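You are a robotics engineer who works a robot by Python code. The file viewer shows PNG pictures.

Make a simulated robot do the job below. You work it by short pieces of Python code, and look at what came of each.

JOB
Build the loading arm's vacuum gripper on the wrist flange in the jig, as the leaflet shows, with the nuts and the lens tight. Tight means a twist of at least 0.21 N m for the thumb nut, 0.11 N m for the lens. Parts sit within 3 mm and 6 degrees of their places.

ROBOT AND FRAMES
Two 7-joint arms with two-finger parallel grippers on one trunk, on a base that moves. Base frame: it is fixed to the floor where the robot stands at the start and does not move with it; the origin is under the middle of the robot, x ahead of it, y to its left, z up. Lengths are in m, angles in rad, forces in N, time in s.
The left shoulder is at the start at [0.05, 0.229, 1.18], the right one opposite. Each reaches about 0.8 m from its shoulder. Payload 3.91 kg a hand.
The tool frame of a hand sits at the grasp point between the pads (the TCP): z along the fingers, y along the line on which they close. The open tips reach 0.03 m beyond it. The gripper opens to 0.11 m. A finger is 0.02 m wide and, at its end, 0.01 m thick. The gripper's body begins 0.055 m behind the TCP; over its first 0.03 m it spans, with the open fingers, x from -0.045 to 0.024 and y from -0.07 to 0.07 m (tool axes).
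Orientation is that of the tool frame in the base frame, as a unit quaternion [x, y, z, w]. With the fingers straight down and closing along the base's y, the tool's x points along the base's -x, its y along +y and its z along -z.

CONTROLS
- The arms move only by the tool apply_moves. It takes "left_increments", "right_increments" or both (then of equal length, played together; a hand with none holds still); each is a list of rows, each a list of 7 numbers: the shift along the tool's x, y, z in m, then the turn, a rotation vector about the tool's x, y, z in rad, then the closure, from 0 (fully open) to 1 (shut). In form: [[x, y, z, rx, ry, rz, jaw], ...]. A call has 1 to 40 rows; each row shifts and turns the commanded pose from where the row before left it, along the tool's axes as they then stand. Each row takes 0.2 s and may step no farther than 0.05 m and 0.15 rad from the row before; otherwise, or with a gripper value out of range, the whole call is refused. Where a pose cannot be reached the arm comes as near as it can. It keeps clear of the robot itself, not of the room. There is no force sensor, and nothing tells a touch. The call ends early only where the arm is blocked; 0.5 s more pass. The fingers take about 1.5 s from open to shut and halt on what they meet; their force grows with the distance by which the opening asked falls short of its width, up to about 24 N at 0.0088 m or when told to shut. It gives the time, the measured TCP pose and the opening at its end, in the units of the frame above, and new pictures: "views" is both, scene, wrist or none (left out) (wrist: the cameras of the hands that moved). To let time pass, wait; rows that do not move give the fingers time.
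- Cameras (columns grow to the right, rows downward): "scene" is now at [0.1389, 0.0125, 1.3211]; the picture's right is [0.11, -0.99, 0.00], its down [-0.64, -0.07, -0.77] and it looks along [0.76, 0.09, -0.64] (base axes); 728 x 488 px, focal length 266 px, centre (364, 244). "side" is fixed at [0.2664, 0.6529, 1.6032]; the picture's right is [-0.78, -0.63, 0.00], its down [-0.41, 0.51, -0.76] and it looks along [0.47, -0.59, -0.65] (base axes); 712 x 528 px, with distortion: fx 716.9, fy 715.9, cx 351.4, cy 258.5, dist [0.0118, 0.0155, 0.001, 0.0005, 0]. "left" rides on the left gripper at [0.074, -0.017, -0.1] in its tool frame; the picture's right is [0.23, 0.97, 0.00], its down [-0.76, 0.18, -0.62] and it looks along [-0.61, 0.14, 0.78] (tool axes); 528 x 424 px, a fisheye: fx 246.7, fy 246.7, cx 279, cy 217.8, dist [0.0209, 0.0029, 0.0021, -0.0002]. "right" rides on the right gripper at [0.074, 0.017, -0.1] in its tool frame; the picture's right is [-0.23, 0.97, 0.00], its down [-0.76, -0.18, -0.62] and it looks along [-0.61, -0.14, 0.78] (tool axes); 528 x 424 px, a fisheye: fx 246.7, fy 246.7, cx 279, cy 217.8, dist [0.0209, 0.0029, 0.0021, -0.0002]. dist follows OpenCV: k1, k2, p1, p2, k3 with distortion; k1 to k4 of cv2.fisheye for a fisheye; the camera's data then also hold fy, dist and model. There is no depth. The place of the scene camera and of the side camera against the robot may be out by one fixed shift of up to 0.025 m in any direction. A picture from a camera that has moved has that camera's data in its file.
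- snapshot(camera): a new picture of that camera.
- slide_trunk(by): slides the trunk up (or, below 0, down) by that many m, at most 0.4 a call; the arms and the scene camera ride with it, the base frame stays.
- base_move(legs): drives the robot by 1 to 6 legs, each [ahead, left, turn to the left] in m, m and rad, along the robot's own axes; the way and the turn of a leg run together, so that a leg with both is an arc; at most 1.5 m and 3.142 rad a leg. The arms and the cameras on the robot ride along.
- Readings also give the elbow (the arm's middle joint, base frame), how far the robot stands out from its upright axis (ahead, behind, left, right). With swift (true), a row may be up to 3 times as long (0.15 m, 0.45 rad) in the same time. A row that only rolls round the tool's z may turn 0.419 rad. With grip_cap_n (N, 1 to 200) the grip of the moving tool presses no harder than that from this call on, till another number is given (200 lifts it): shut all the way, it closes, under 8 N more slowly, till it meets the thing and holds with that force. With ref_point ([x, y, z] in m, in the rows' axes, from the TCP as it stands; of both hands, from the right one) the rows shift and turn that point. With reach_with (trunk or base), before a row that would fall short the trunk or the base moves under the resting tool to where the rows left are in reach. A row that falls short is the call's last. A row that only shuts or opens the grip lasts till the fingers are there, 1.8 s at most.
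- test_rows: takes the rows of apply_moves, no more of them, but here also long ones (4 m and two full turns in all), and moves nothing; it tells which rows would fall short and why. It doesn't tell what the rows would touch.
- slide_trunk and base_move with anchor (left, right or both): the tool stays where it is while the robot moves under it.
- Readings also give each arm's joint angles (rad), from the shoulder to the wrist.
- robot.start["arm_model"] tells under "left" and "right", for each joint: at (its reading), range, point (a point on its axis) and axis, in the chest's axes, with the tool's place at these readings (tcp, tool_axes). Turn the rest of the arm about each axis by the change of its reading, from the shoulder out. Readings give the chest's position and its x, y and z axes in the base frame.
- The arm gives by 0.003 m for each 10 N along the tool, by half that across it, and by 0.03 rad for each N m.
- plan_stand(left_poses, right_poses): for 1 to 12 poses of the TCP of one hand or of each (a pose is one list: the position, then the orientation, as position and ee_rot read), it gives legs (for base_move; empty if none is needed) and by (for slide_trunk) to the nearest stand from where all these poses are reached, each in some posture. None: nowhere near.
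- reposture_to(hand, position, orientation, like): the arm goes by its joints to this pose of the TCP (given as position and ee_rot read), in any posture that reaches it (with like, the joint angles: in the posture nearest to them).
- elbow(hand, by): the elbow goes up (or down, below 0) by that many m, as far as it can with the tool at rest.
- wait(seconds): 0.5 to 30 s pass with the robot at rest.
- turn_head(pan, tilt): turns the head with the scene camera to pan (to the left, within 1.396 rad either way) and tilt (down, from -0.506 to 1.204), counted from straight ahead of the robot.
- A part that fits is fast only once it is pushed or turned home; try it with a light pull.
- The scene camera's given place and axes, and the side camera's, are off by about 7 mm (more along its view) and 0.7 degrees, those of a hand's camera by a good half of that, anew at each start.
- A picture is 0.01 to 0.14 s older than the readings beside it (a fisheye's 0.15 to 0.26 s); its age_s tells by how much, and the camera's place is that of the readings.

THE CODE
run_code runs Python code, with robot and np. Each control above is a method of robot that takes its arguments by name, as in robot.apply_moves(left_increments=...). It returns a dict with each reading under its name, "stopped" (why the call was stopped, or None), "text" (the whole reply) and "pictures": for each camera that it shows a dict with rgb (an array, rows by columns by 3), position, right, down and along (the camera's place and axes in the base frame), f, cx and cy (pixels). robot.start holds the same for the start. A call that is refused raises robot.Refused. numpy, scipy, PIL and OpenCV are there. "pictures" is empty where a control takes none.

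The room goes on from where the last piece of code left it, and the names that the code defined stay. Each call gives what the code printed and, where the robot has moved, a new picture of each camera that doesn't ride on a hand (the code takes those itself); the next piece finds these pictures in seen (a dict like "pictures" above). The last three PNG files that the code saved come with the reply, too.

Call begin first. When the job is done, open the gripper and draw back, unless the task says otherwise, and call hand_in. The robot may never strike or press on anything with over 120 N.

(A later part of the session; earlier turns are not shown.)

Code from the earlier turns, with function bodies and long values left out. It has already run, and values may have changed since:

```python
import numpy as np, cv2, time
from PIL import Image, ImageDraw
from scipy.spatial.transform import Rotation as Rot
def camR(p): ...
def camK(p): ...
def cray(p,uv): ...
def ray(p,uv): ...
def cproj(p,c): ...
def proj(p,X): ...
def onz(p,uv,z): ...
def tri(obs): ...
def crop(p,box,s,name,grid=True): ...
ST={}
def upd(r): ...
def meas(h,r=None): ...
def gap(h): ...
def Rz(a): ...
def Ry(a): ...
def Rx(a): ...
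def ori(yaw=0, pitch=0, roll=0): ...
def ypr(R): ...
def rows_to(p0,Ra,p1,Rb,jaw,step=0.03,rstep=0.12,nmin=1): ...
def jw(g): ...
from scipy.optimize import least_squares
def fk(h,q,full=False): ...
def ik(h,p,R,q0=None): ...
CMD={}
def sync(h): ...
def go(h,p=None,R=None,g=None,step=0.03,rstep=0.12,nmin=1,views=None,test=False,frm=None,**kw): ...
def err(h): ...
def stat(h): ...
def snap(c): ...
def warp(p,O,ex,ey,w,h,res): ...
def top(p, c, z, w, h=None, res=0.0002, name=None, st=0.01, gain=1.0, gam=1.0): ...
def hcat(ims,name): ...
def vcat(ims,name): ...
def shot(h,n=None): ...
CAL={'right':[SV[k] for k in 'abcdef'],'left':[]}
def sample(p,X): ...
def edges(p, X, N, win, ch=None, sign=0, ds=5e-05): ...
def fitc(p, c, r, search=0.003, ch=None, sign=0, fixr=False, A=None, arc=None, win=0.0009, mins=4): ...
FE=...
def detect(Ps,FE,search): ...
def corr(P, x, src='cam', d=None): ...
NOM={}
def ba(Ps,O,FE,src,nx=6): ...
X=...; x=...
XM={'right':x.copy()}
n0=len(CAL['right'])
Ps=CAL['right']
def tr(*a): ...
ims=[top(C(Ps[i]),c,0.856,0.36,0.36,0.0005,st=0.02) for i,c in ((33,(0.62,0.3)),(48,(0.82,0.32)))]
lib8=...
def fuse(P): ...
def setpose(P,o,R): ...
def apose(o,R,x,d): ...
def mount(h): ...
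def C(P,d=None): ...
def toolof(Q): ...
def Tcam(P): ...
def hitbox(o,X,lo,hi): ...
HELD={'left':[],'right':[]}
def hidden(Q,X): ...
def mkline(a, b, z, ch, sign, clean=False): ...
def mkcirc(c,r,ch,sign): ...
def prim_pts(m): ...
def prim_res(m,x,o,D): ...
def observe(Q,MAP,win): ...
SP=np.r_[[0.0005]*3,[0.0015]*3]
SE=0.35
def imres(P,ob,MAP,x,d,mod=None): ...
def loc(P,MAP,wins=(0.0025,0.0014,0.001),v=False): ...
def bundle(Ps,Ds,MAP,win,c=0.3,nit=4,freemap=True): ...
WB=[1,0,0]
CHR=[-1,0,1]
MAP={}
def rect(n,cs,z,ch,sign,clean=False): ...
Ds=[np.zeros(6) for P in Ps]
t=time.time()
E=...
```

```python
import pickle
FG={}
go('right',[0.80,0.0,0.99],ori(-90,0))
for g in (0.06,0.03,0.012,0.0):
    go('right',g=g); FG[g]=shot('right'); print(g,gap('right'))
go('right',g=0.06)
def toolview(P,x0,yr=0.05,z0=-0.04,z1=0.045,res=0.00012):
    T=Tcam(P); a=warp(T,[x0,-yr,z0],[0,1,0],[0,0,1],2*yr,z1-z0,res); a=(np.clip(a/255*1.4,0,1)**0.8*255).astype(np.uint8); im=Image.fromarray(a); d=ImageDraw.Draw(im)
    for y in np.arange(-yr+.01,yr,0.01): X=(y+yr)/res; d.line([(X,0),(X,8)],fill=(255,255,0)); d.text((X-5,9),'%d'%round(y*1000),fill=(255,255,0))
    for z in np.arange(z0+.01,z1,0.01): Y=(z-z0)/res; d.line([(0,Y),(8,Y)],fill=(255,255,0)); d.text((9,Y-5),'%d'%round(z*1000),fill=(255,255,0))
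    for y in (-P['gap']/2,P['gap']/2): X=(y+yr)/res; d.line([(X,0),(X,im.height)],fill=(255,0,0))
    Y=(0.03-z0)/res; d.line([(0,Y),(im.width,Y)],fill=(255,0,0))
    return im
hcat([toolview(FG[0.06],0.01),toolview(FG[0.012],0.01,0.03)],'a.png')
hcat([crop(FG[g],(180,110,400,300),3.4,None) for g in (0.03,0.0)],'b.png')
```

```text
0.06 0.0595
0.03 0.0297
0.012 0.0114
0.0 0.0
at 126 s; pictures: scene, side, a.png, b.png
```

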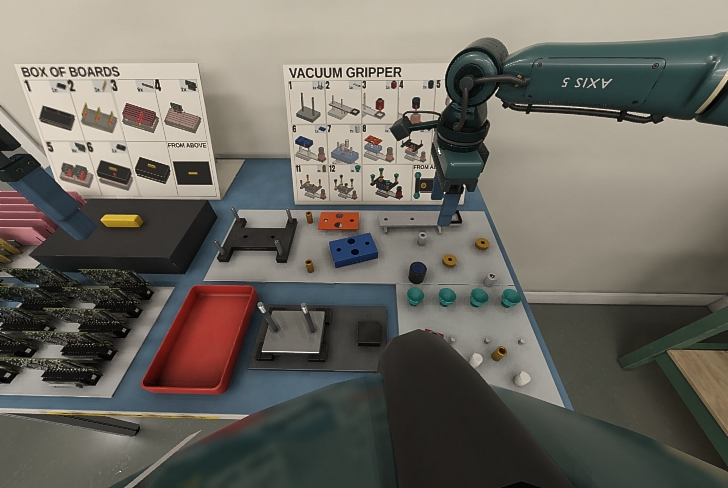

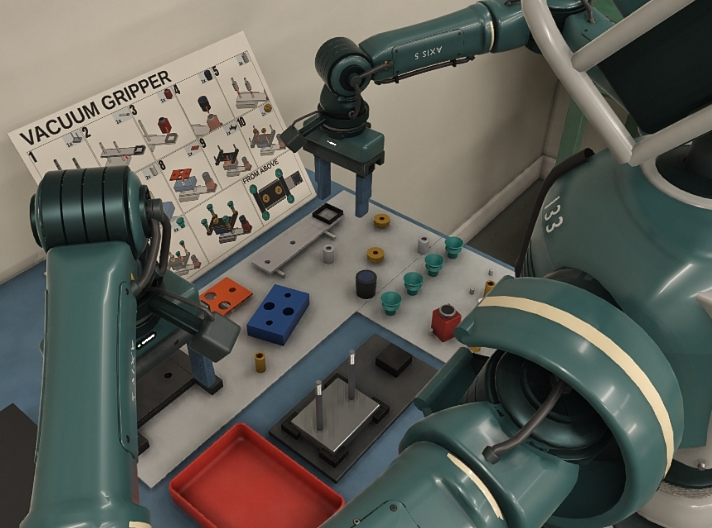

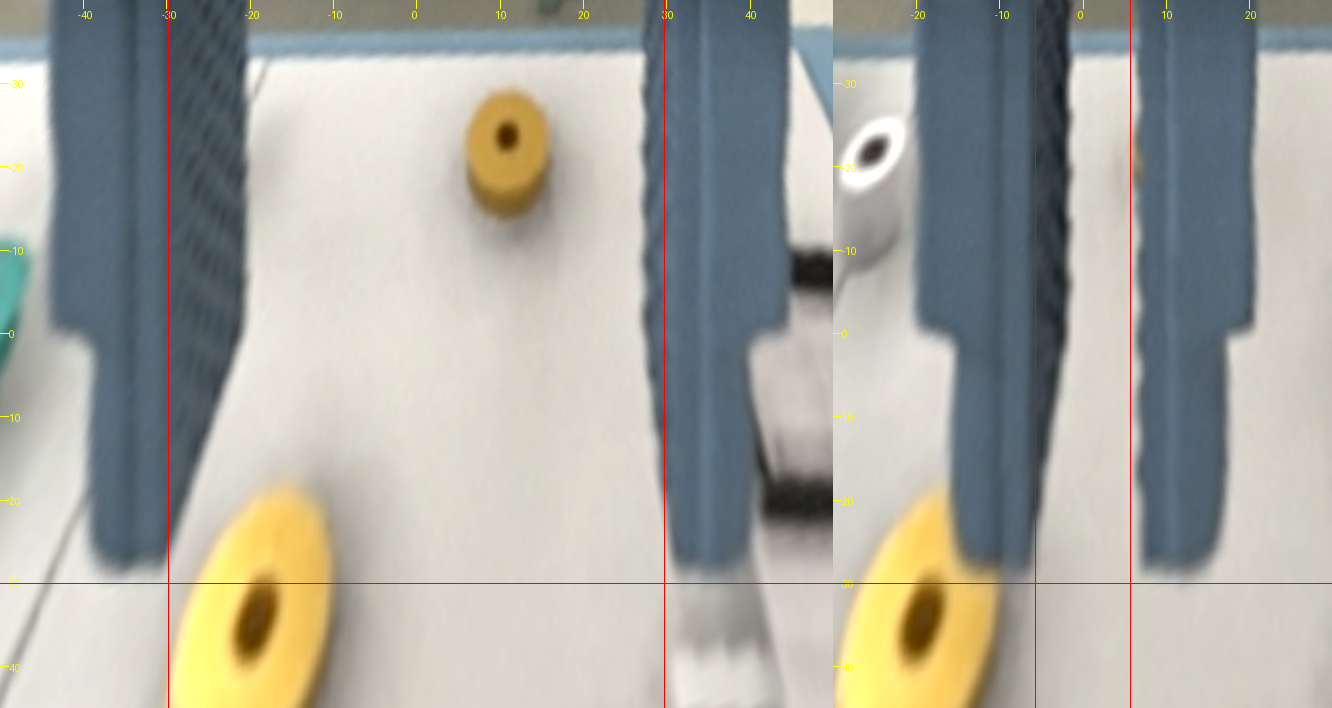

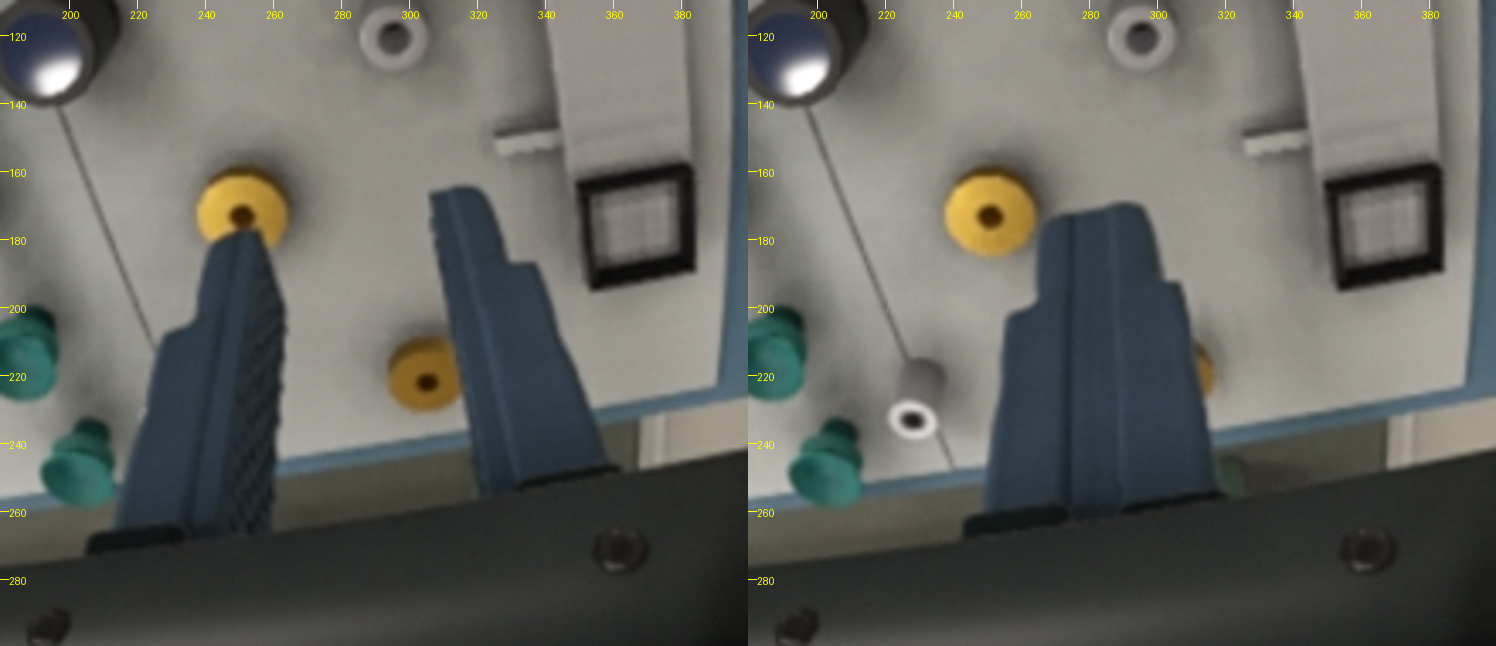

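```python
go('right',[0.72,-0.2,1.05],ori(-60,0),test=True)
go('left',[0.68,0.36,1.05],ori(0,0),g=0.09,test=True)
CAL['left']=[]
for p,y,pi,ro in [([0.68,0.26,1.02],0,0,0),([0.66,0.2,1.01],-30,0,0),([0.65,0.24,1.02],-60,5,0),([0.67,0.24,1.01],40,0,5),([0.63,0.26,1.01],90,0,0),([0.63,0.2,1.01],120,0,0),([0.63,0.3,1.02],100,15,0),([0.72,0.2,1.01],140,0,0),([0.79,0.18,0.97],120,-8,0),([0.81,0.2,0.96],90,0,0),([0.82,0.18,0.98],60,10,0),([0.84,0.19,0.96],30,0,8),([0.86,0.2,0.96],0,0,0),([0.83,0.16,0.98],-20,10,0),([0.86,0.28,0.97],0,0,0),([0.86,0.37,0.97],0,0,0),([0.83,0.39,0.98],45,0,0),([0.82,0.41,0.97],90,0,0),([0.80,0.33,0.98],130,0,0),([0.80,0.34,0.98],90,0,0)]:
    try: go('left',p,ori(y,pi,ro),test=True)
    except Exception as e: print('skip',p,str(e)[:150]); continue
    P=shot('left'); CAL['left'].append(P); print(len(CAL['left'])-1,p,*err('left'))
go('left',[0.72,0.45,1.05],ori(60,0))
PL=CAL['left']
NOM['left']=(np.mean([P['tR'].T@(P['position']-P['tp']) for P in PL],0),Rot.from_matrix([P['tR'].T@camR(P) for P in PL]).mean().as_matrix())
FE2={k:(MAP[k]['x'][:3].copy(),MAP[k]['x'][3]+.0002,MAP[k]['ch']) for k in FE}
OL=detect(PL,FE2,0.011); print(len(OL))
def f(x): return np.concatenate([proj(corr(PL[i],x),FE2[k][0])[0]-uv for i,k,uv,_ in OL])
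sol=least_squares(f,np.zeros(6),loss='soft_l1',x_scale=0.001); print(sol.x,np.median(np.abs(sol.fun)))
XM['left']=sol.x
Dl=[np.zeros(6) for P in PL]; PA=Ps+PL; DA=Ds+Dl
for w,c in [(0.0025,1.0),(0.0018,0.6),(0.0014,0.35),(0.001,0.3)]:
    E=bundle(PA,DA,MAP,w,c)
for k,m in MAP.items(): print(k,m['x']*1000,len(E[k]),np.round(np.median(np.abs(E[k])),2) if E[k] else None)
```

```text
0 [0.68, 0.26, 1.02] [ 0.5 -2.   0.2] [ 0.23  0.   -0.23]
1 [0.66, 0.2, 1.01] [ 1.   0.1 -1.7] [ 0.11 -0.03  0.09]
2 [0.65, 0.24, 1.02] [-0.2 -0.3 -1.3] [ 0.1  -0.22  0.21]
3 [0.67, 0.24, 1.01] [ 0.4 -0.2 -0.2] [-0.1  -0.38 -0.2 ]
4 [0.63, 0.26, 1.01] [ 0.4  1.2 -1.7] [-0.08 -0.08 -0.32]
5 [0.63, 0.2, 1.01] [ 0.6 -1.3 -0.4] [ 0.06  0.1  -0.16]
6 [0.63, 0.3, 1.02] [ 3.3 -0.2  0.7] [-0.08  0.08 -0.09]
7 [0.72, 0.2, 1.01] [ 0.   0.9 -0.2] [-0.08 -0.22 -0.13]
8 [0.79, 0.18, 0.97] [ 1.3  2.  -1.1] [-0.04 -0.05 -0.02]
9 [0.81, 0.2, 0.96] [1.5 0.9 0.8] [-0.08  0.24  0.  ]
10 [0.82, 0.18, 0.98] [0.  0.  0.5] [ 0.08 -0.01 -0.28]
11 [0.84, 0.19, 0.96] [-0.8 -0.2  0.6] [ 0.01 -0.23 -0.16]
12 [0.86, 0.2, 0.96] [ 2.2  0.2 -0.1] [ 0.11  0.   -0.23]
13 [0.83, 0.16, 0.98] [-0.2 -0.7  1.1] [0.04 0.2  0.11]
14 [0.86, 0.28, 0.97] [-1.4  0.2 -0.8] [-0.11  0.11  0.11]
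15 [0.86, 0.37, 0.97] [-0.4  0.5  2. ] [-0.11 -0.11  0.  ]
16 [0.83, 0.39, 0.98] [ 0.2  1.  -0.9] [ 0.17  0.19 -0.08]
17 [0.82, 0.41, 0.97] [ 1.5  0.5 -0.5] [-0.08  0.08 -0.16]
18 [0.8, 0.33, 0.98] [1.8 0.8 0.9] [ 0.    0.   -0.16]
19 [0.8, 0.34, 0.98] [ 0.4 -0.2  0. ] [-0.   -0.16 -0.16]
67
[-0.0027  0.0035 -0.0079  0.0061  0.0119  0.0072] 0.24380338155830827
left mount [-1.1167  2.5585 -7.3646] [0.2125 0.3786 0.1645] sd [0.1309 0.3747 0.4275] [0.0248 0.0292 0.0303]
right mount [-3.6428  0.4965 -6.7574] [0.3491 0.2041 0.0014] sd [0.0979 0.3403 0.4357] [0.016  0.0235 0.0268]
 pose dev [0.4855 0.4388 0.4045] [0.0509 0.0523 0.056 ]
left mount [-0.9314  2.7679 -7.5468] [0.2206 0.3484 0.1416] sd [0.1306 0.3752 0.428 ] [0.0249 0.0291 0.0303]
right mount [-3.5871  0.606  -7.0036] [ 0.3463  0.1965 -0.0064] sd [0.0982 0.3409 0.4363] [0.0161 0.0236 0.0268]
 pose dev [0.454  0.4152 0.3871] [0.0469 0.051  0.0558]
left mount [-0.9145  2.912  -7.646 ] [0.2328 0.3474 0.14  ] sd [0.1317 0.3772 0.4297] [0.0254 0.0294 0.0305]
right mount [-3.5695  0.6706 -7.1474] [ 0.347   0.1938 -0.0104] sd [0.099  0.3424 0.438 ] [0.0164 0.0237 0.027 ]
 pose dev [0.4153 0.3838 0.3735] [0.0429 0.0457 0.0546]
left mount [-0.9343  2.9333 -7.6514] [0.2347 0.3493 0.1463] sd [0.1326 0.3781 0.4304] [0.0257 0.0296 0.0306]
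right mount [-3.5564  0.6743 -7.1683] [ 0.3494  0.1905 -0.0114] sd [0.0994 0.343  0.4387] [0.0165 0.0239 0.0271]
 pose dev [0.396  0.3688 0.3641] [0.0424 0.0434 0.0543]
An [ -0.1062   0.2248 853.7077] 3146 0.1
Af [ -0.1661   1.1171 854.1078] 2870 0.09
Ar [  0.2258   2.1008 854.4713] 655 0.09
Bl [  0.1054   1.2214 853.8655] 1728 0.12
Bn [  1.3358   2.4318 855.4139] 537 0.08
J0 [ -0.1799   0.4252 857.5126] 767 0.21
J1 [  0.1178   1.5373 857.586 ] 798 0.2
J2 [ -0.3511   0.06   858.2783] 367 0.19
J3 [ -0.5003   0.9009 858.1046] 1107 0.19
F0 [  0.2479   0.2363 873.9591] 554 0.17
F1 [ -0.0117   0.4852 875.0516] 742 0.2
F2 [ -0.744   -0.4704 873.6206] 466 0.13
F3 [ -0.387   -0.0353 873.7605] 567 0.12
b1 [779.0415 188.9789 876.4887   4.554 ] 830 0.14
b2 [796.4263 131.5973 876.5476   4.5333] 798 0.16
b3 [802.0984 164.6519 876.5372   7.9022] 818 0.14
b4 [773.4033 155.9217 876.5547   7.9094] 862 0.11
g1 [876.7443 226.4279 865.782    4.5154] 534 0.19
g2 [875.6287 166.4348 865.7768   4.4154] 625 0.21
g3 [891.1885 196.0325 865.6016   8.3353] 515 0.18
g4 [861.2256 196.5657 865.6355   8.4148] 657 0.19
k1 [877.8814  88.5784 867.4293   4.2225] 632 0.13
k2 [878.9263  28.5425 867.4618   4.1194] 528 0.16
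s1 [611.6404 278.8379 960.5413   3.0163] 244 0.18
s2 [610.5541 218.8409 960.53     2.9759] 321 0.17
at 173 s; pictures: scene, side
```

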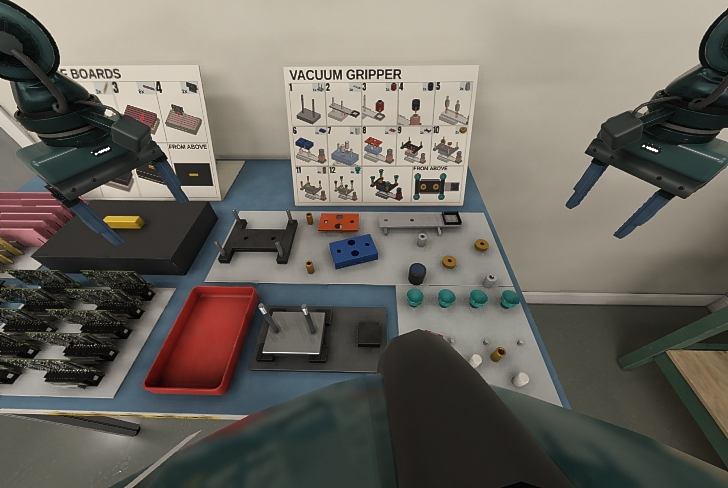

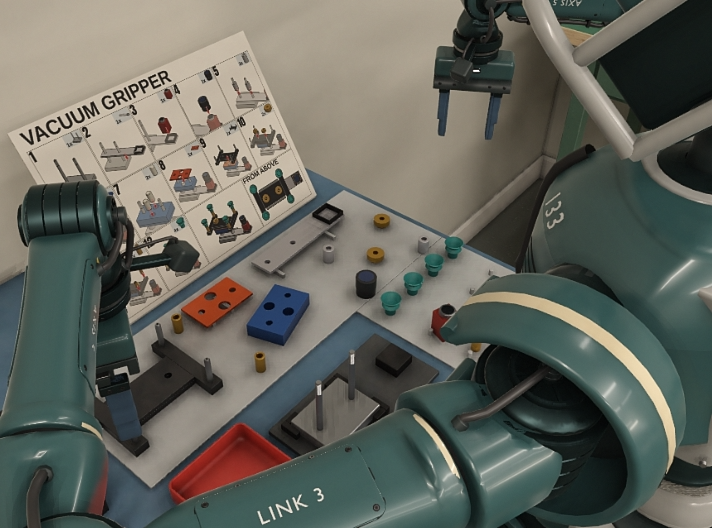

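```python
QA=[C(P,d) for P,d in zip(PA,DA)]
for h in ('right','left'):
    e=np.array([np.r_[(toolof(Q)[0]-Q['cp'])*1000,Rot.from_matrix(toolof(Q)[1]@Q['cR'].T).as_rotvec(degrees=True)] for Q in QA if Q['h']==h])
    print(h,e.mean(0),e.std(0)); 
    if h=='right': print(np.round(e[::3],2))
def multi(Qs,c,r,ch,sign,zs,search=0.003,maxd=0.3):
    # find a horizontal circle seen in many located views
    best=None
    Qs=[Q for Q in Qs if np.linalg.norm(Q['position']-np.r_[c[:2],zs[0]])<maxd and not hidden(Q,np.array([np.r_[c[:2],zs[0]]]))[0] and 10<proj(Q,np.r_[c[:2],zs[0]])[0,1]<290 and abs(proj(Q,np.r_[c[:2],zs[0]])[0,0]-279)<200]
    for z in zs:
        cc=np.r_[c[:2],z]
        for it in range(2):
            F=[(Q,fitc(Q,cc,r,search=search if it==0 else 0.001,ch=ch,sign=sign)) for Q in Qs]; F=[(Q,f) for Q,f in F if f['inl']>0.6 and abs(f['r']-r)<0.001]
            if len(F)<2: break
            for k in range(3):
                cc,e=tri([(Q,f['uv']) for Q,f in F]); e=np.linalg.norm(e,axis=1); keep=e<max(0.6,2.5*np.median(e)); 
                if keep.sum()>=2: F=[a for a,b in zip(F,keep) if b]
        else:
            res=(len(F),np.round(cc*1000,2),round(np.median([f['r'] for Q,f in F])*1000,2),round(np.median(e),2))
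            if best is None or res[0]/(0.3+res[3])>best[0]/(0.3+best[3]): best=res
    return best
for n,c,r,ch,sg,zs in [('nut1',(0.759,-0.036),.0035,None,1,[.866]),('nut1o',(0.759,-0.036),.014,[1,0,-1],-1,[.866]),('nut2',(0.804,-0.116),.0035,None,1,[.866]),('sp1',(0.818,0.015),.0045,None,1,[.876,.88]),('sp1o',(0.818,0.015),.008,None,-1,[.876,.88]),('sp2',(0.718,-0.097),.0045,None,1,[.876,.88]),
   ('lens',(0.727,0.037),.0105,[-1,0,1],-1,[.885,.89]),('cam',(0.585,0.032),.0085,None,1,[.895,.9]),('camo',(0.585,0.032),.0105,None,-1,[.895,.9]),
   ('sl1',(0.743,0.245),.0038,None,1,[.88]),('sl1o',(0.743,0.245),.006,[1,0,-1],-1,[.88]),('sl2',(0.884,0.265),.0038,None,1,[.88]),('sl3',(0.539,0.031),.0038,None,1,[.88]),('sl4',(0.578,-0.069),.0038,None,1,[.88]),
   ('f1',(0.567,-0.031),.006,None,-1,[.878]),('f2',(0.542,-0.089),.006,None,-1,[.878]),
   ('cup1',(0.668,0.048),.014,[-1,1,0],-1,[.88]),('cup2',(0.667,-0.007),.014,[-1,1,0],-1,[.88]),('cup3',(0.667,-0.062),.014,[-1,1,0],-1,[.88]),('cup4',(0.666,-0.117),.014,[-1,1,0],-1,[.88]),('h1',(0.823,0.34),.0045,None,1,[.864]),('h2',(0.823,0.40),.0045,None,1,[.864])]:
    print(n,multi(QA,np.array(c),r,ch,sg,zs,0.004))
```

```text
right [-1.1409 -0.1215  1.7082  0.1705 -0.1055  0.0072] [0.9438 1.1113 1.0296 0.1443 0.132  0.1185]
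[[-0.65 -0.4  -0.28  0.32 -0.41  0.18]
 [ 0.38 -1.36 -0.55  0.02 -0.01 -0.01]
 [-0.55 -1.6   1.95 -0.01 -0.19 -0.14]
 [-0.97 -1.59  0.53  0.37 -0.06  0.05]
 [-0.04  0.01  1.8   0.06 -0.15  0.03]
 [-0.59 -0.3   1.89  0.24 -0.14 -0.  ]
 [-1.33  0.02  3.29  0.13 -0.2   0.16]
 [-1.54 -0.71  2.11  0.06  0.02  0.11]
 [-1.03  0.57  2.33  0.06 -0.16  0.05]
 [-2.34 -1.93  1.76  0.09  0.03  0.01]
 [-0.58  1.15  3.12  0.09  0.1  -0.25]
 [-1.4  -0.82  1.4   0.12  0.03 -0.2 ]
 [-0.79 -0.13  2.13  0.03  0.13  0.09]
 [-0.26  3.2   2.14  0.37 -0.07 -0.14]
 [-2.41  1.2   1.42  0.29 -0.21  0.13]
 [-2.28  1.57  0.9   0.19 -0.16 -0.1 ]
 [-1.13  0.18  2.6   0.24 -0.16 -0.01]]
left [ 0.6043  0.2121 -0.0956  0.0019 -0.008  -0.091 ] [1.048  0.9592 0.8808 0.0713 0.1473 0.1228]
nut1 (11, array([759.85, -32.99, 868.61]), np.float64(4.0), np.float64(0.22))
nut1o (11, array([759.74, -32.99, 868.03]), np.float64(13.67), np.float64(0.28))
nut2 (5, array([ 804.38, -110.39,  868.58]), np.float64(4.02), np.float64(0.2))
sp1 (23, array([816.06,  14.74, 879.53]), np.float64(4.21), np.float64(0.14))
sp1o (15, array([815.83,  14.76, 878.83]), np.float64(8.62), np.float64(0.14))
sp2 (4, array([712.28, -97.29, 880.29]), np.float64(4.26), np.float64(0.25))
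lens (19, array([725.66,  36.88, 886.93]), np.float64(11.4), np.float64(0.14))
cam (12, array([588.04,  34.2 , 901.01]), np.float64(8.7), np.float64(0.22))
camo (10, array([587.86,  34.18, 900.67]), np.float64(11.1), np.float64(0.36))
sl1 (39, array([744.02, 244.22, 881.59]), np.float64(4.36), np.float64(0.2))
sl1o (10, array([744.05, 244.26, 881.21]), np.float64(6.95), np.float64(0.12))
sl2 (19, array([883.92, 264.74, 881.55]), np.float64(4.28), np.float64(0.2))
sl3 (6, array([538.49,  32.84, 881.74]), np.float64(4.4), np.float64(0.12))
sl4 (7, array([576.95, -68.88, 882.12]), np.float64(4.32), np.float64(0.22))
f1 (7, array([567.22, -30.46, 880.94]), np.float64(6.76), np.float64(0.28))
f2 (6, array([541.53, -89.31, 880.83]), np.float64(6.58), np.float64(0.31))
cup1 (8, array([672.14,  47.95, 881.28]), np.float64(14.76), np.float64(0.1))
cup2 (5, array([670.95,  -6.88, 881.55]), np.float64(14.82), np.float64(0.3))
cup3 (3, array([670.03, -61.64, 882.06]), np.float64(14.81), np.float64(0.3))
cup4 None
h1 (11, array([822.15, 335.05, 868.79]), np.float64(4.61), np.float64(0.2))
h2 (5, array([823.26, 395.03, 868.72]), np.float64(4.6), np.float64(0.14))
at 173 s; pictures: none, as the robot has not moved
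```

```python
lib9 = r'''
OFF={'left':(np.zeros(3),np.eye(3)),'right':(np.array([-.0011,0,.0017]),np.eye(3))}; LAST={}
def look(h,v=False):
    P=shot(h); Q=loc(P,MAP,v=v); tp,tR=toolof(Q); Q['T']=(tp,tR); OFF[h]=(tp-CMD[h][0],tR@CMD[h][1].T); LAST[h]=Q; return Q
def cur(h): return CMD[h][0]+OFF[h][0],OFF[h][1]@CMD[h][1]
def tgo(h,p=None,R=None,**k):
    return go(h,None if p is None else np.array(p,float)-OFF[h][0],None if R is None else OFF[h][1].T@R,**k)
def rel(h,d,**k): return go(h,CMD[h][0]+np.array(d,float),**k)
def perr(Q,p,R): return (Q['T'][0]-p)*1000,Rot.from_matrix(Q['T'][1]@R.T).as_rotvec(degrees=True)
def servo(h,p,R,tol=0.3,rtol=0.15,n=5,v=True,ztol=None,**k):
    p=np.array(p,float)
    for i in range(n):
        tgo(h,p,R,**k); Q=look(h); e,a=perr(Q,p,R)
        if v: print('  servo',i,np.round(e,2),np.round(a,2),'sd',np.round(np.sqrt(np.diag(Q['cov']))[:3]*1000,2))
        if np.linalg.norm(e[:2])<tol and abs(e[2])<(ztol or 2*tol) and np.abs(a).max()<rtol: break
    return Q
def yawof(a,b):
    d=np.array(b)-np.array(a); return (np.degrees(np.arctan2(d[1],d[0]))-180+180)%360-180
def mark(im,c,z,w,h,res,pts,col=(0,255,0)):
    d=ImageDraw.Draw(im)
    for x,y,r in pts:
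        X=(c[1]+w/2-y)/res;Y=(c[0]+h/2-x)/res
        if r>0: d.ellipse([X-r/res,Y-r/res,X+r/res,Y+r/res],outline=col)
        d.line([(X-3,Y),(X+3,Y)],fill=col);d.line([(X,Y-3),(X,Y+3)],fill=col)
    return im
def circ3(Q,im,box,s,c,r,col=(0,255,0),A=None):
    A=np.eye(3) if A is None else A
    th=np.linspace(0,2*np.pi,41); X=np.array(c)+r*(np.cos(th)[:,None]*A[:,0]+np.sin(th)[:,None]*A[:,1]); u=(proj(Q,X)+.5-box[:2])*s
    ImageDraw.Draw(im).line([tuple(a) for a in u],fill=col)
def bright(Q,gam=0.75):
    B=dict(Q); B['rgb']=((Q['rgb']/255.)**gam*255).astype(np.uint8); return B
def view(Q,name=None,box=(130,20,430,280),s=3): return crop(bright(Q),box,s,name)
'''
open('lib9.py','w').write(lib9); exec(lib9)
def save():
    pickle.dump(dict(XM=XM,NOM=NOM,MAP=MAP),open('state.pkl','wb'))
save()
k1=MAP['k1']['x'][:3].copy();k2=MAP['k2']['x'][:3].copy(); S1=MAP['s1']['x'][:3].copy();S2=MAP['s2']['x'][:3].copy()
u=(k1-k2)/np.linalg.norm(k1-k2); yb=yawof(k2,k1); YS=yawof(S2,S1); print(yb,YS)
gp=k2-u*0.039; gp[2]=0.8875
tgo('right',[0.86,gp[1],0.98],ori(yb),g=0.056,test=True)
Q=servo('right',gp+[0,0,0.03],ori(yb),test=True)
view(Q,'a.png',(60,0,500,300))
```

```text
-89.0029397548539 -91.0373101483337
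  servo 0 [-3.29  1.72 -0.92] [ 0.19 -0.04  0.23] sd [0.19 0.22 0.16]
  servo 1 [ 0.61 -0.23  0.44] [ 0.12 -0.07 -0.3 ] sd [0.19 0.23 0.18]
  servo 2 [ 1.9   0.01 -1.34] [-0.02  0.06  0.04] sd [0.18 0.22 0.16]
  servo 3 [-0.17 -0.08  0.88] [-0.09  0.03  0.04] sd [0.18 0.23 0.17]
  servo 4 [ 0.33 -0.84  0.03] [-0.12 -0.02  0.01] sd [0.19 0.22 0.17]
at 181 s; pictures: scene, side, a.png
```

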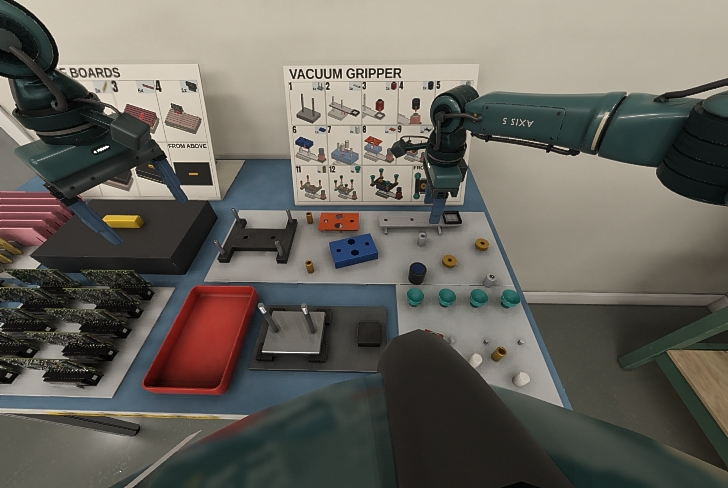

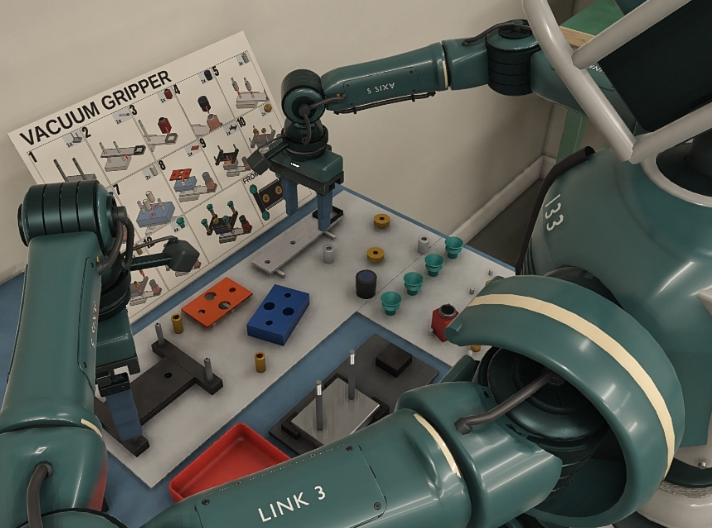

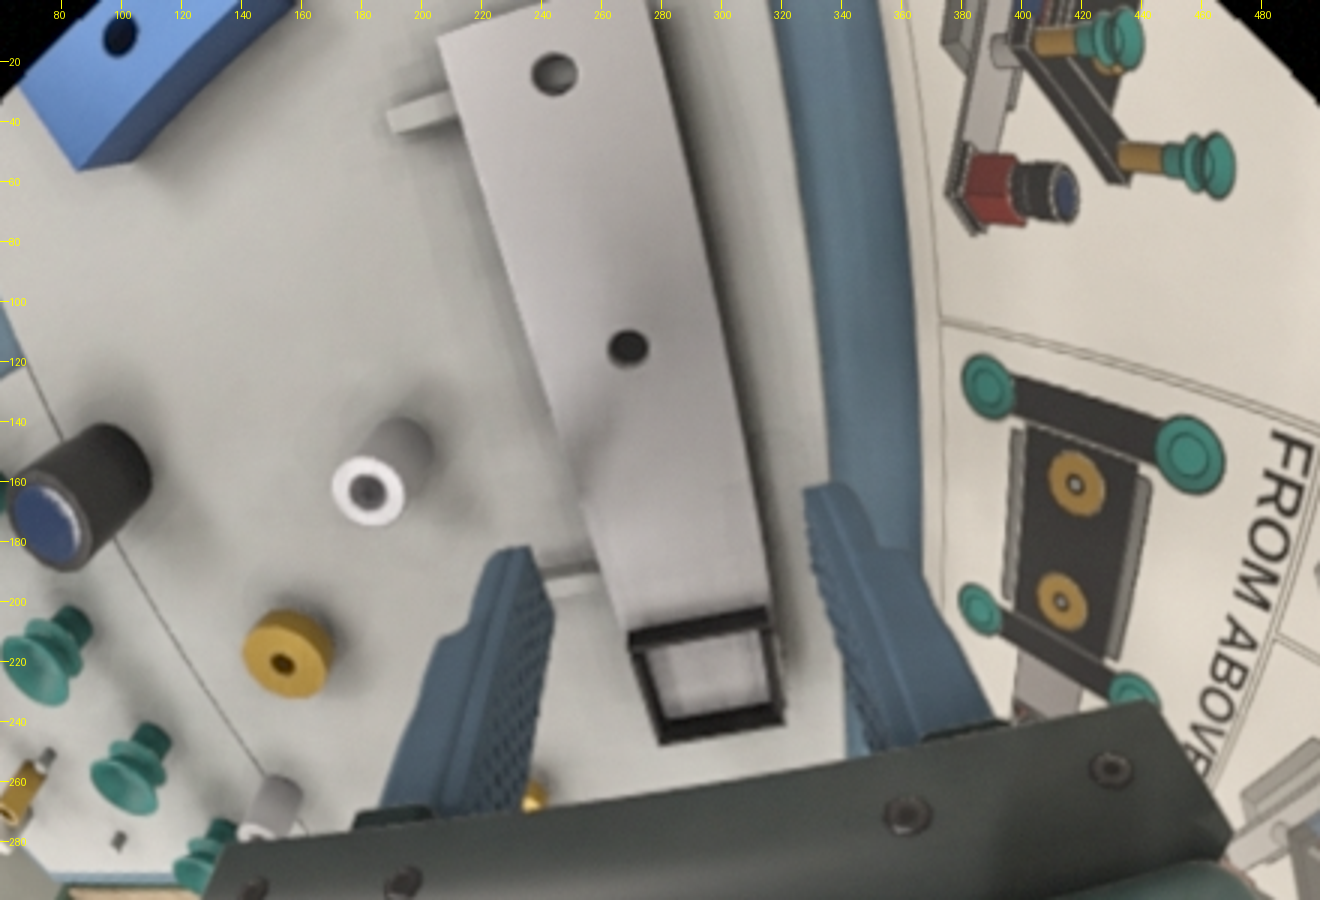

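```python
def pr(n,Q): print(n,np.round((Q['T'][0]-gp)*1000,2),np.round(ypr(Q['T'][1]),2),'off',np.round(OFF['right'][0]*1000,2),'meas',np.round((Q['tp']-gp)*1000,1),'chest',ST['r']['chest position'])
for i in range(3): pr('wait',look('right'))
for i in range(4): go('right'); pr('zero',look('right'))
for i in range(5): rel('right',[0.0004,0,0]); pr('+x.4',look('right'))
for i in range(5): rel('right',[-0.0004,0,0]); pr('-x.4',look('right'))
for i in range(5): rel('right',[0,0.0004,0]); pr('+y.4',look('right'))
for i in range(5): rel('right',[0,0,0.002]); pr('+z2',look('right'))
for i in range(5): rel('right',[0,0,-0.002]); pr('-z2',look('right'))
```

```text
wait [ 0.45 -0.76 30.11] [-88.97   0.11   0.01] off [-1.61  0.66  0.87] meas [-0.2 -0.  30.3] chest [0.3036, 0.118, 1.1812]
wait [ 0.52 -0.79 30.03] [-88.97   0.11  -0.  ] off [-1.54  0.63  0.8 ] meas [-0.2 -0.  30.3] chest [0.3036, 0.118, 1.1812]
wait [ 0.49 -0.81 30.  ] [-88.97   0.11   0.  ] off [-1.56  0.61  0.77] meas [-0.2 -0.1 30.3] chest [0.3036, 0.118, 1.1812]
zero [ 0.5  -0.79 29.98] [-88.97   0.11  -0.01] off [-1.55  0.63  0.75] meas [-0.2 -0.  30.3] chest [0.3036, 0.118, 1.1812]
zero [ 0.48 -0.8  30.05] [-88.97   0.11  -0.  ] off [-1.57  0.63  0.81] meas [-0.2 -0.  30.3] chest [0.3036, 0.118, 1.1812]
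zero [ 0.47 -0.8  30.04] [-88.97   0.11   0.  ] off [-1.58  0.62  0.81] meas [-0.2 -0.  30.3] chest [0.3036, 0.118, 1.1812]
zero [ 0.49 -0.79 30.04] [-88.97   0.11  -0.  ] off [-1.56  0.63  0.81] meas [-0.2 -0.  30.3] chest [0.3036, 0.118, 1.1812]
+x.4 [ 1.65  0.15 30.82] [-88.96   0.03  -0.04] off [-0.8   1.58  1.59] meas [ 2.6 -1.1 31.1] chest [0.3036, 0.118, 1.1812]
+x.4 [ 1.57 -0.74 29.86] [-88.96   0.1   -0.06] off [-1.29  0.69  0.63] meas [ 2.  -0.4 30.5] chest [0.3036, 0.118, 1.1812]
+x.4 [ 2.5  -0.85 29.98] [-88.98   0.09  -0.03] off [-0.75  0.58  0.75] meas [ 3.  -0.5 29.6] chest [0.3036, 0.118, 1.1812]
+x.4 [ 3.43 -0.74 29.77] [-88.97   0.05  -0.03] off [-0.22  0.68  0.54] meas [ 2.6 -1.4 30.4] chest [0.3036, 0.118, 1.1812]
+x.4 [ 3.48 -0.79 29.82] [-88.97   0.05  -0.03] off [-0.57  0.63  0.59] meas [ 2.6 -1.5 30.5] chest [0.3036, 0.118, 1.1812]
-x.4 [ 3.5  -0.8  29.78] [-88.96   0.05  -0.03] off [-0.15  0.63  0.55] meas [ 2.6 -1.5 30.5] chest [0.3036, 0.118, 1.1812]
-x.4 [ 2.56 -1.71 29.83] [-88.95   0.1   -0.03] off [-0.69 -0.28  0.6 ] meas [ 2.4 -1.7 29.9] chest [0.3036, 0.118, 1.1812]
-x.4 [ 2.53 -1.68 29.81] [-88.95   0.1   -0.04] off [-0.32 -0.26  0.58] meas [ 2.3 -1.7 29.9] chest [0.3036, 0.118, 1.1812]
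-x.4 [ 1.78 -1.5  30.37] [-88.96   0.13   0.01] off [-0.67 -0.07  1.14] meas [ 1.3 -2.3 30.2] chest [0.3036, 0.118, 1.1812]
-x.4 [ 1.65 -1.49 30.49] [-88.98   0.14   0.03] off [-0.4  -0.06  1.26] meas [ 1.3 -2.2 30.3] chest [0.3036, 0.118, 1.1812]
+y.4 [ 1.76 -0.52 30.27] [-88.97   0.07  -0.01] off [-0.29  0.5   1.04] meas [ 1.8 -0.2 30.8] chest [0.3036, 0.118, 1.1812]
+y.4 [ 1.77 -0.48 30.27] [-88.96   0.06  -0.02] off [-0.28  0.15  1.03] meas [ 1.8 -0.2 30.8] chest [0.3036, 0.118, 1.1812]
+y.4 [ 1.91  0.48 31.06] [-88.96   0.05  -0.07] off [-0.14  0.71  1.82] meas [ 2.4  0.2 30.2] chest [0.3036, 0.118, 1.1812]
+y.4 [ 1.82  0.58 31.01] [-88.95   0.05  -0.07] off [-0.23  0.4   1.78] meas [ 2.3  0.2 30.2] chest [0.3036, 0.118, 1.1812]
+y.4 [ 0.81  1.67 31.08] [-88.93   0.07  -0.05] off [-1.24  1.09  1.85] meas [ 0.9  1.2 31.1] chest [0.3036, 0.118, 1.1812]
+z2 [ 0.81  1.52 32.28] [-88.95   0.07  -0.01] off [-1.24  0.94  1.05] meas [ 0.2  0.9 31.5] chest [0.3036, 0.118, 1.1812]
+z2 [ 0.8   1.32 34.5 ] [-88.98   0.03   0.01] off [-1.25  0.74  1.27] meas [ 0.9  0.5 34.6] chest [0.3036, 0.118, 1.1812]
+z2 [ 0.89  1.59 35.61] [-88.94   0.16  -0.01] off [-1.17  1.02  0.38] meas [ 1.9  2.1 35.9] chest [0.3036, 0.118, 1.1812]
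+z2 [-0.32  0.29 37.98] [-89.     0.15   0.09] off [-2.37 -0.29  0.75] meas [-0.9 -0.4 38.1] chest [0.3036, 0.118, 1.1812]
+z2 [ 0.89  1.49 39.61] [-88.94   0.06  -0.  ] off [-1.16  0.91  0.38] meas [ 0.8  1.4 39.9] chest [0.3036, 0.118, 1.1812]
-z2 [ 0.85  1.31 38.61] [-88.95   0.04   0.05] off [-1.21  0.74  1.38] meas [-0.1 -0.  40. ] chest [0.3036, 0.118, 1.1812]
-z2 [ 0.95  1.38 36.38] [-88.97   0.1   -0.08] off [-1.1   0.81  1.14] meas [ 1.9  1.1 36.4] chest [0.3036, 0.118, 1.1812]
-z2 [ 0.79  1.57 34.51] [-88.94   0.13   0.01] off [-1.26  0.99  1.28] meas [ 0.7  2.1 34. ] chest [0.3036, 0.118, 1.1812]
-z2 [ 0.85  1.53 32.92] [-88.95   0.06  -0.  ] off [-1.2   0.95  1.69] meas [ 1.4  1.5 33.3] chest [0.3036, 0.118, 1.1812]
-z2 [ 0.79  1.59 31.01] [-88.94   0.07   0.02] off [-1.26  1.02  1.78] meas [ 0.9  1.2 31.6] chest [0.3036, 0.118, 1.1812]
at 210 s; pictures: scene, side
```

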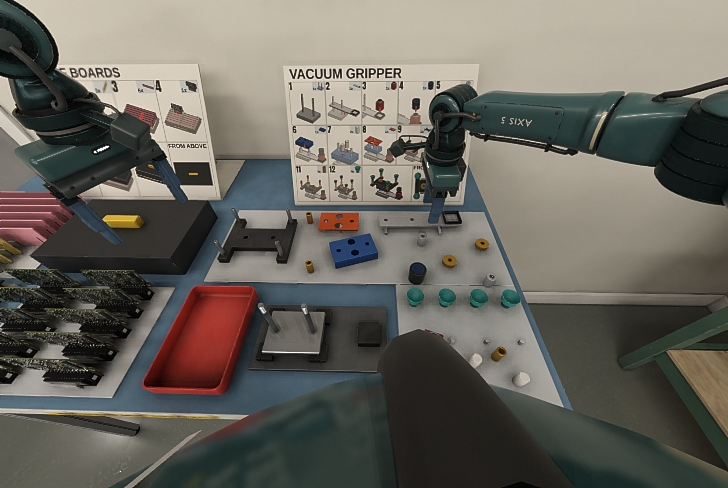

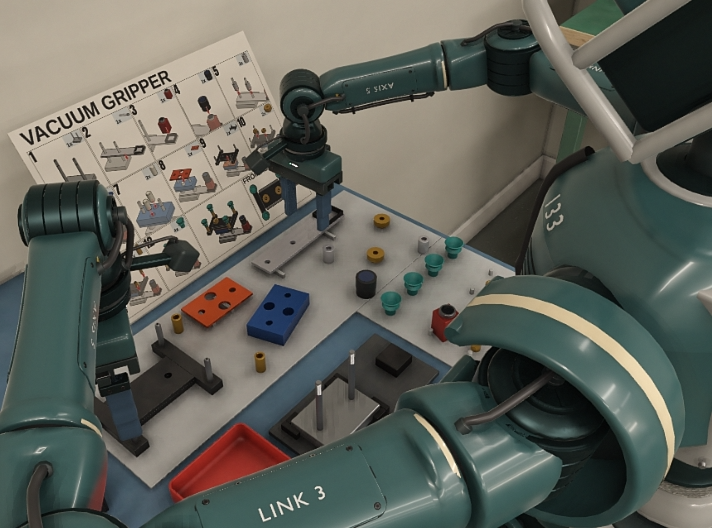

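```python
def pr(n,Q): print(n,'cmd',np.round((CMD['right'][0]-gp)*1000,2),'true',np.round((Q['T'][0]-gp)*1000,2),np.round(ypr(Q['T'][1]),2))
for i in range(14): rel('right',[-0.00015,0,0]); pr('-x',look('right'))
for i in range(14): rel('right',[0.00015,0,0]); pr('+x',look('right'))
for i in range(6): go('right',R=Rz(np.radians(0.1))@CMD['right'][1]); pr('yaw',look('right'))
for i in range(6): go('right',R=Rx(np.radians(0.1))@CMD['right'][1]); pr('rx',look('right'))
```

```text
-x cmd [ 1.9   0.58 29.23] true [ 0.88  0.09 30.88] [-88.97   0.09  -0.06]
-x cmd [ 1.75  0.58 29.23] true [ 1.9  -0.01 29.77] [-88.99   0.11  -0.08]
-x cmd [ 1.6   0.58 29.23] true [ 1.82  1.18 29.8 ] [-88.96   0.1   -0.04]
-x cmd [ 1.45  0.58 29.23] true [ 0.85  1.32 30.8 ] [-88.93   0.12  -0.05]
-x cmd [ 1.3   0.58 29.23] true [ 0.92  0.65 30.5 ] [-88.97   0.13  -0.04]
-x cmd [ 1.15  0.58 29.23] true [ 0.89  0.72 30.42] [-88.97   0.12  -0.06]
-x cmd [ 1.    0.58 29.23] true [ 0.93  1.54 29.22] [-88.95   0.05  -0.04]
-x cmd [ 0.85  0.58 29.23] true [ 0.89  1.59 29.25] [-88.97   0.06  -0.03]
-x cmd [ 0.7   0.58 29.23] true [ 0.93  1.55 29.2 ] [-88.96   0.05  -0.04]
-x cmd [ 0.55  0.58 29.23] true [-0.11  1.67 30.46] [-88.95   0.11  -0.03]
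-x cmd [ 0.4   0.58 29.23] true [-0.17  0.65 30.56] [-88.96   0.13   0.02]
-x cmd [ 0.25  0.58 29.23] true [-0.21  0.52 30.69] [-88.99   0.15   0.04]
-x cmd [ 0.1   0.58 29.23] true [-0.17  0.6  30.63] [-88.97   0.14   0.03]
-x cmd [-0.05  0.58 29.23] true [-0.14  0.38 29.32] [-89.     0.04  -0.01]
+x cmd [ 0.1   0.58 29.23] true [-0.1   0.48 29.35] [-88.98   0.04  -0.02]
+x cmd [ 0.25  0.58 29.23] true [-0.11  0.41 29.34] [-88.99   0.04  -0.01]
+x cmd [ 0.4   0.58 29.23] true [-0.1   0.44 29.29] [-88.98   0.03  -0.02]
+x cmd [ 0.55  0.58 29.23] true [ 0.92  0.63 29.44] [-88.97   0.14  -0.02]
+x cmd [ 0.7   0.58 29.23] true [ 0.89  0.71 29.46] [-88.95   0.13  -0.01]
+x cmd [ 0.85  0.58 29.23] true [ 0.91  0.54 30.44] [-88.98   0.06  -0.01]
+x cmd [ 1.    0.58 29.23] true [ 1.68 -0.2  30.38] [-88.96   0.08  -0.05]
+x cmd [ 1.15  0.58 29.23] true [ 1.77  0.86 30.47] [-88.96   0.13  -0.06]
+x cmd [ 1.3   0.58 29.23] true [ 1.75  0.95 30.43] [-88.94   0.13  -0.08]
+x cmd [ 1.45  0.58 29.23] true [ 2.44  0.74 30.37] [-88.95   0.09  -0.06]
+x cmd [ 1.6   0.58 29.23] true [ 1.46  0.51 30.57] [-88.97   0.09  -0.01]
+x cmd [ 1.75  0.58 29.23] true [ 1.43  0.58 30.52] [-88.96   0.09  -0.02]
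+x cmd [ 1.9   0.58 29.23] true [ 1.42  0.64 30.46] [-88.95   0.09  -0.01]
+x cmd [ 2.05  0.58 29.23] true [ 0.43  0.66 30.43] [-88.95   0.08  -0.04]
yaw cmd [ 2.05  0.58 29.23] true [ 0.49  0.66 30.38] [-88.94   0.07  -0.05]
yaw cmd [ 2.05  0.58 29.23] true [ 1.5   0.53 30.26] [-88.96   0.03  -0.06]
yaw cmd [ 2.05  0.58 29.23] true [ 1.43  0.55 30.35] [-88.96   0.04  -0.04]
yaw cmd [ 2.05  0.58 29.23] true [ 1.39  0.63 30.54] [-88.46   0.1   -0.01]
yaw cmd [ 2.05  0.58 29.23] true [ 1.4   0.64 30.54] [-88.46   0.1   -0.01]
yaw cmd [ 2.05  0.58 29.23] true [ 1.39  0.65 30.55] [-88.46   0.1   -0.01]
rx cmd [ 2.05  0.58 29.23] true [ 1.39  0.65 30.57] [-88.46   0.1   -0.01]
rx cmd [ 2.05  0.58 29.23] true [ 1.39  0.63 30.57] [-88.47   0.11  -0.01]
rx cmd [ 2.05  0.58 29.23] true [ 1.35  0.4  30.57] [-88.47  -0.43   0.  ]
rx cmd [ 2.05  0.58 29.23] true [ 1.43  0.26 30.39] [-88.47  -0.44  -0.01]
rx cmd [ 2.05  0.58 29.23] true [ 1.43  0.34 30.41] [-88.46  -0.44  -0.01]
rx cmd [ 2.05  0.58 29.23] true [ 1.46  0.98 30.36] [-88.44  -0.4   -0.04]
at 245 s; pictures: scene, side
```

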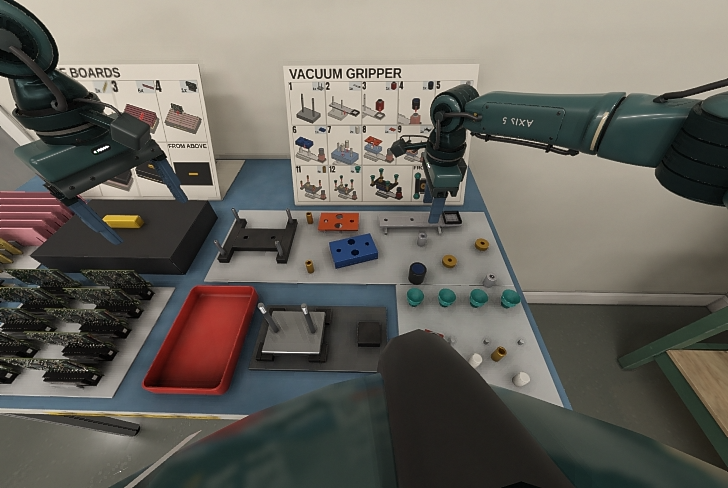

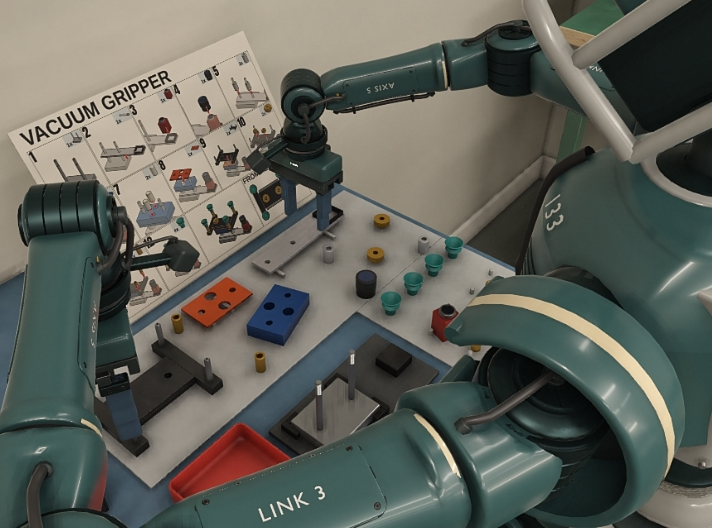

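```python
lib10 = r'''
def servo(h,p,R,tol=0.5,rtol=0.33,n=6,v=True,ztol=0.9,fn=None,**k):
    p=np.array(p,float); tgo(h,p,R,**k)
    for i in range(n):
        Q=look(h); e,a=perr(Q,p,R)
        if v: print('  servo',i,np.round(e,2),np.round(a,2))
        if (np.linalg.norm(e[:2])<tol and abs(e[2])<ztol and np.abs(a).max()<rtol) or i==n-1: break
        g=0.9 if np.abs(e).max()>1.5 else 0.6
        d=-g*e/1000; d[np.abs(e)<[0.25,0.25,0.6]]=0; b=-np.radians(a)*0.8; b[np.abs(a)<0.27]=0
        go(h,CMD[h][0]+d,Rot.from_rotvec(b).as_matrix()@CMD[h][1])
    return Q
def tcirc(Q,c,r,**k):
    # circle fitted in the tool frame
    return fitc(Tcam(Q),c,r,**k)
def totool(Q,X): return (np.array(X)-Q['T'][0])@Q['T'][1]
def toworld(Q,X): return np.array(X)@Q['T'][1].T+Q['T'][0]
'''
open('lib10.py','w').write(lib10); exec(lib10)
Q=servo('right',gp+[0,0,0.015],ori(yb),tol=0.8)
Q=servo('right',gp,ori(yb),tol=0.8,step=0.008)
go('right',g=0.0); 
del MAP['k1'],MAP['k2']
Q=look('right',True); print(gap('right'),Q['T'][0],ypr(Q['T'][1]))
H=[]
for k in (k1,k2):
    f=fitc(Q,k,0.0043,sign=1); H.append(totool(Q,f['c'])); print(f,H[-1])
view(Q,'a.png',(60,0,500,300),2.5)
```

```text
servo 0 [-0.27 -0.7   0.36] [ 0.37  0.06 -0.  ]
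  servo 1 [-0.24  0.46 -0.52] [-0.19  0.04  0.03]
  servo 0 [-0.37 -0.6   0.36] [-0.22  0.11  0.02]
loc n 30 / 31 med 0.08 d [-0.71 -0.16 -0.16] [-0.02  0.05  0.04] sd [0.22 0.27 0.49]
0.0393 [ 0.8792 -0.0109  0.8878] [-88.9337   0.1714  -0.0488]
{'c': array([0.8776, 0.0885, 0.8674]), 'r': np.float64(0.004499808095899169), 'inl': np.float64(1.0), 'rms': 0.093, 's': 102.5, 'uv': array([237.5081,  18.3526])} [0.0995 0.0003 0.0201]
{'c': array([0.8787, 0.0287, 0.8675]), 'r': np.float64(0.004499920508918324), 'inl': np.float64(0.75), 'rms': 0.104, 's': 49.9, 'uv': array([268.101 , 130.3694])} [0.0397 0.0002 0.0203]
at 251 s; pictures: scene, side, a.png
```

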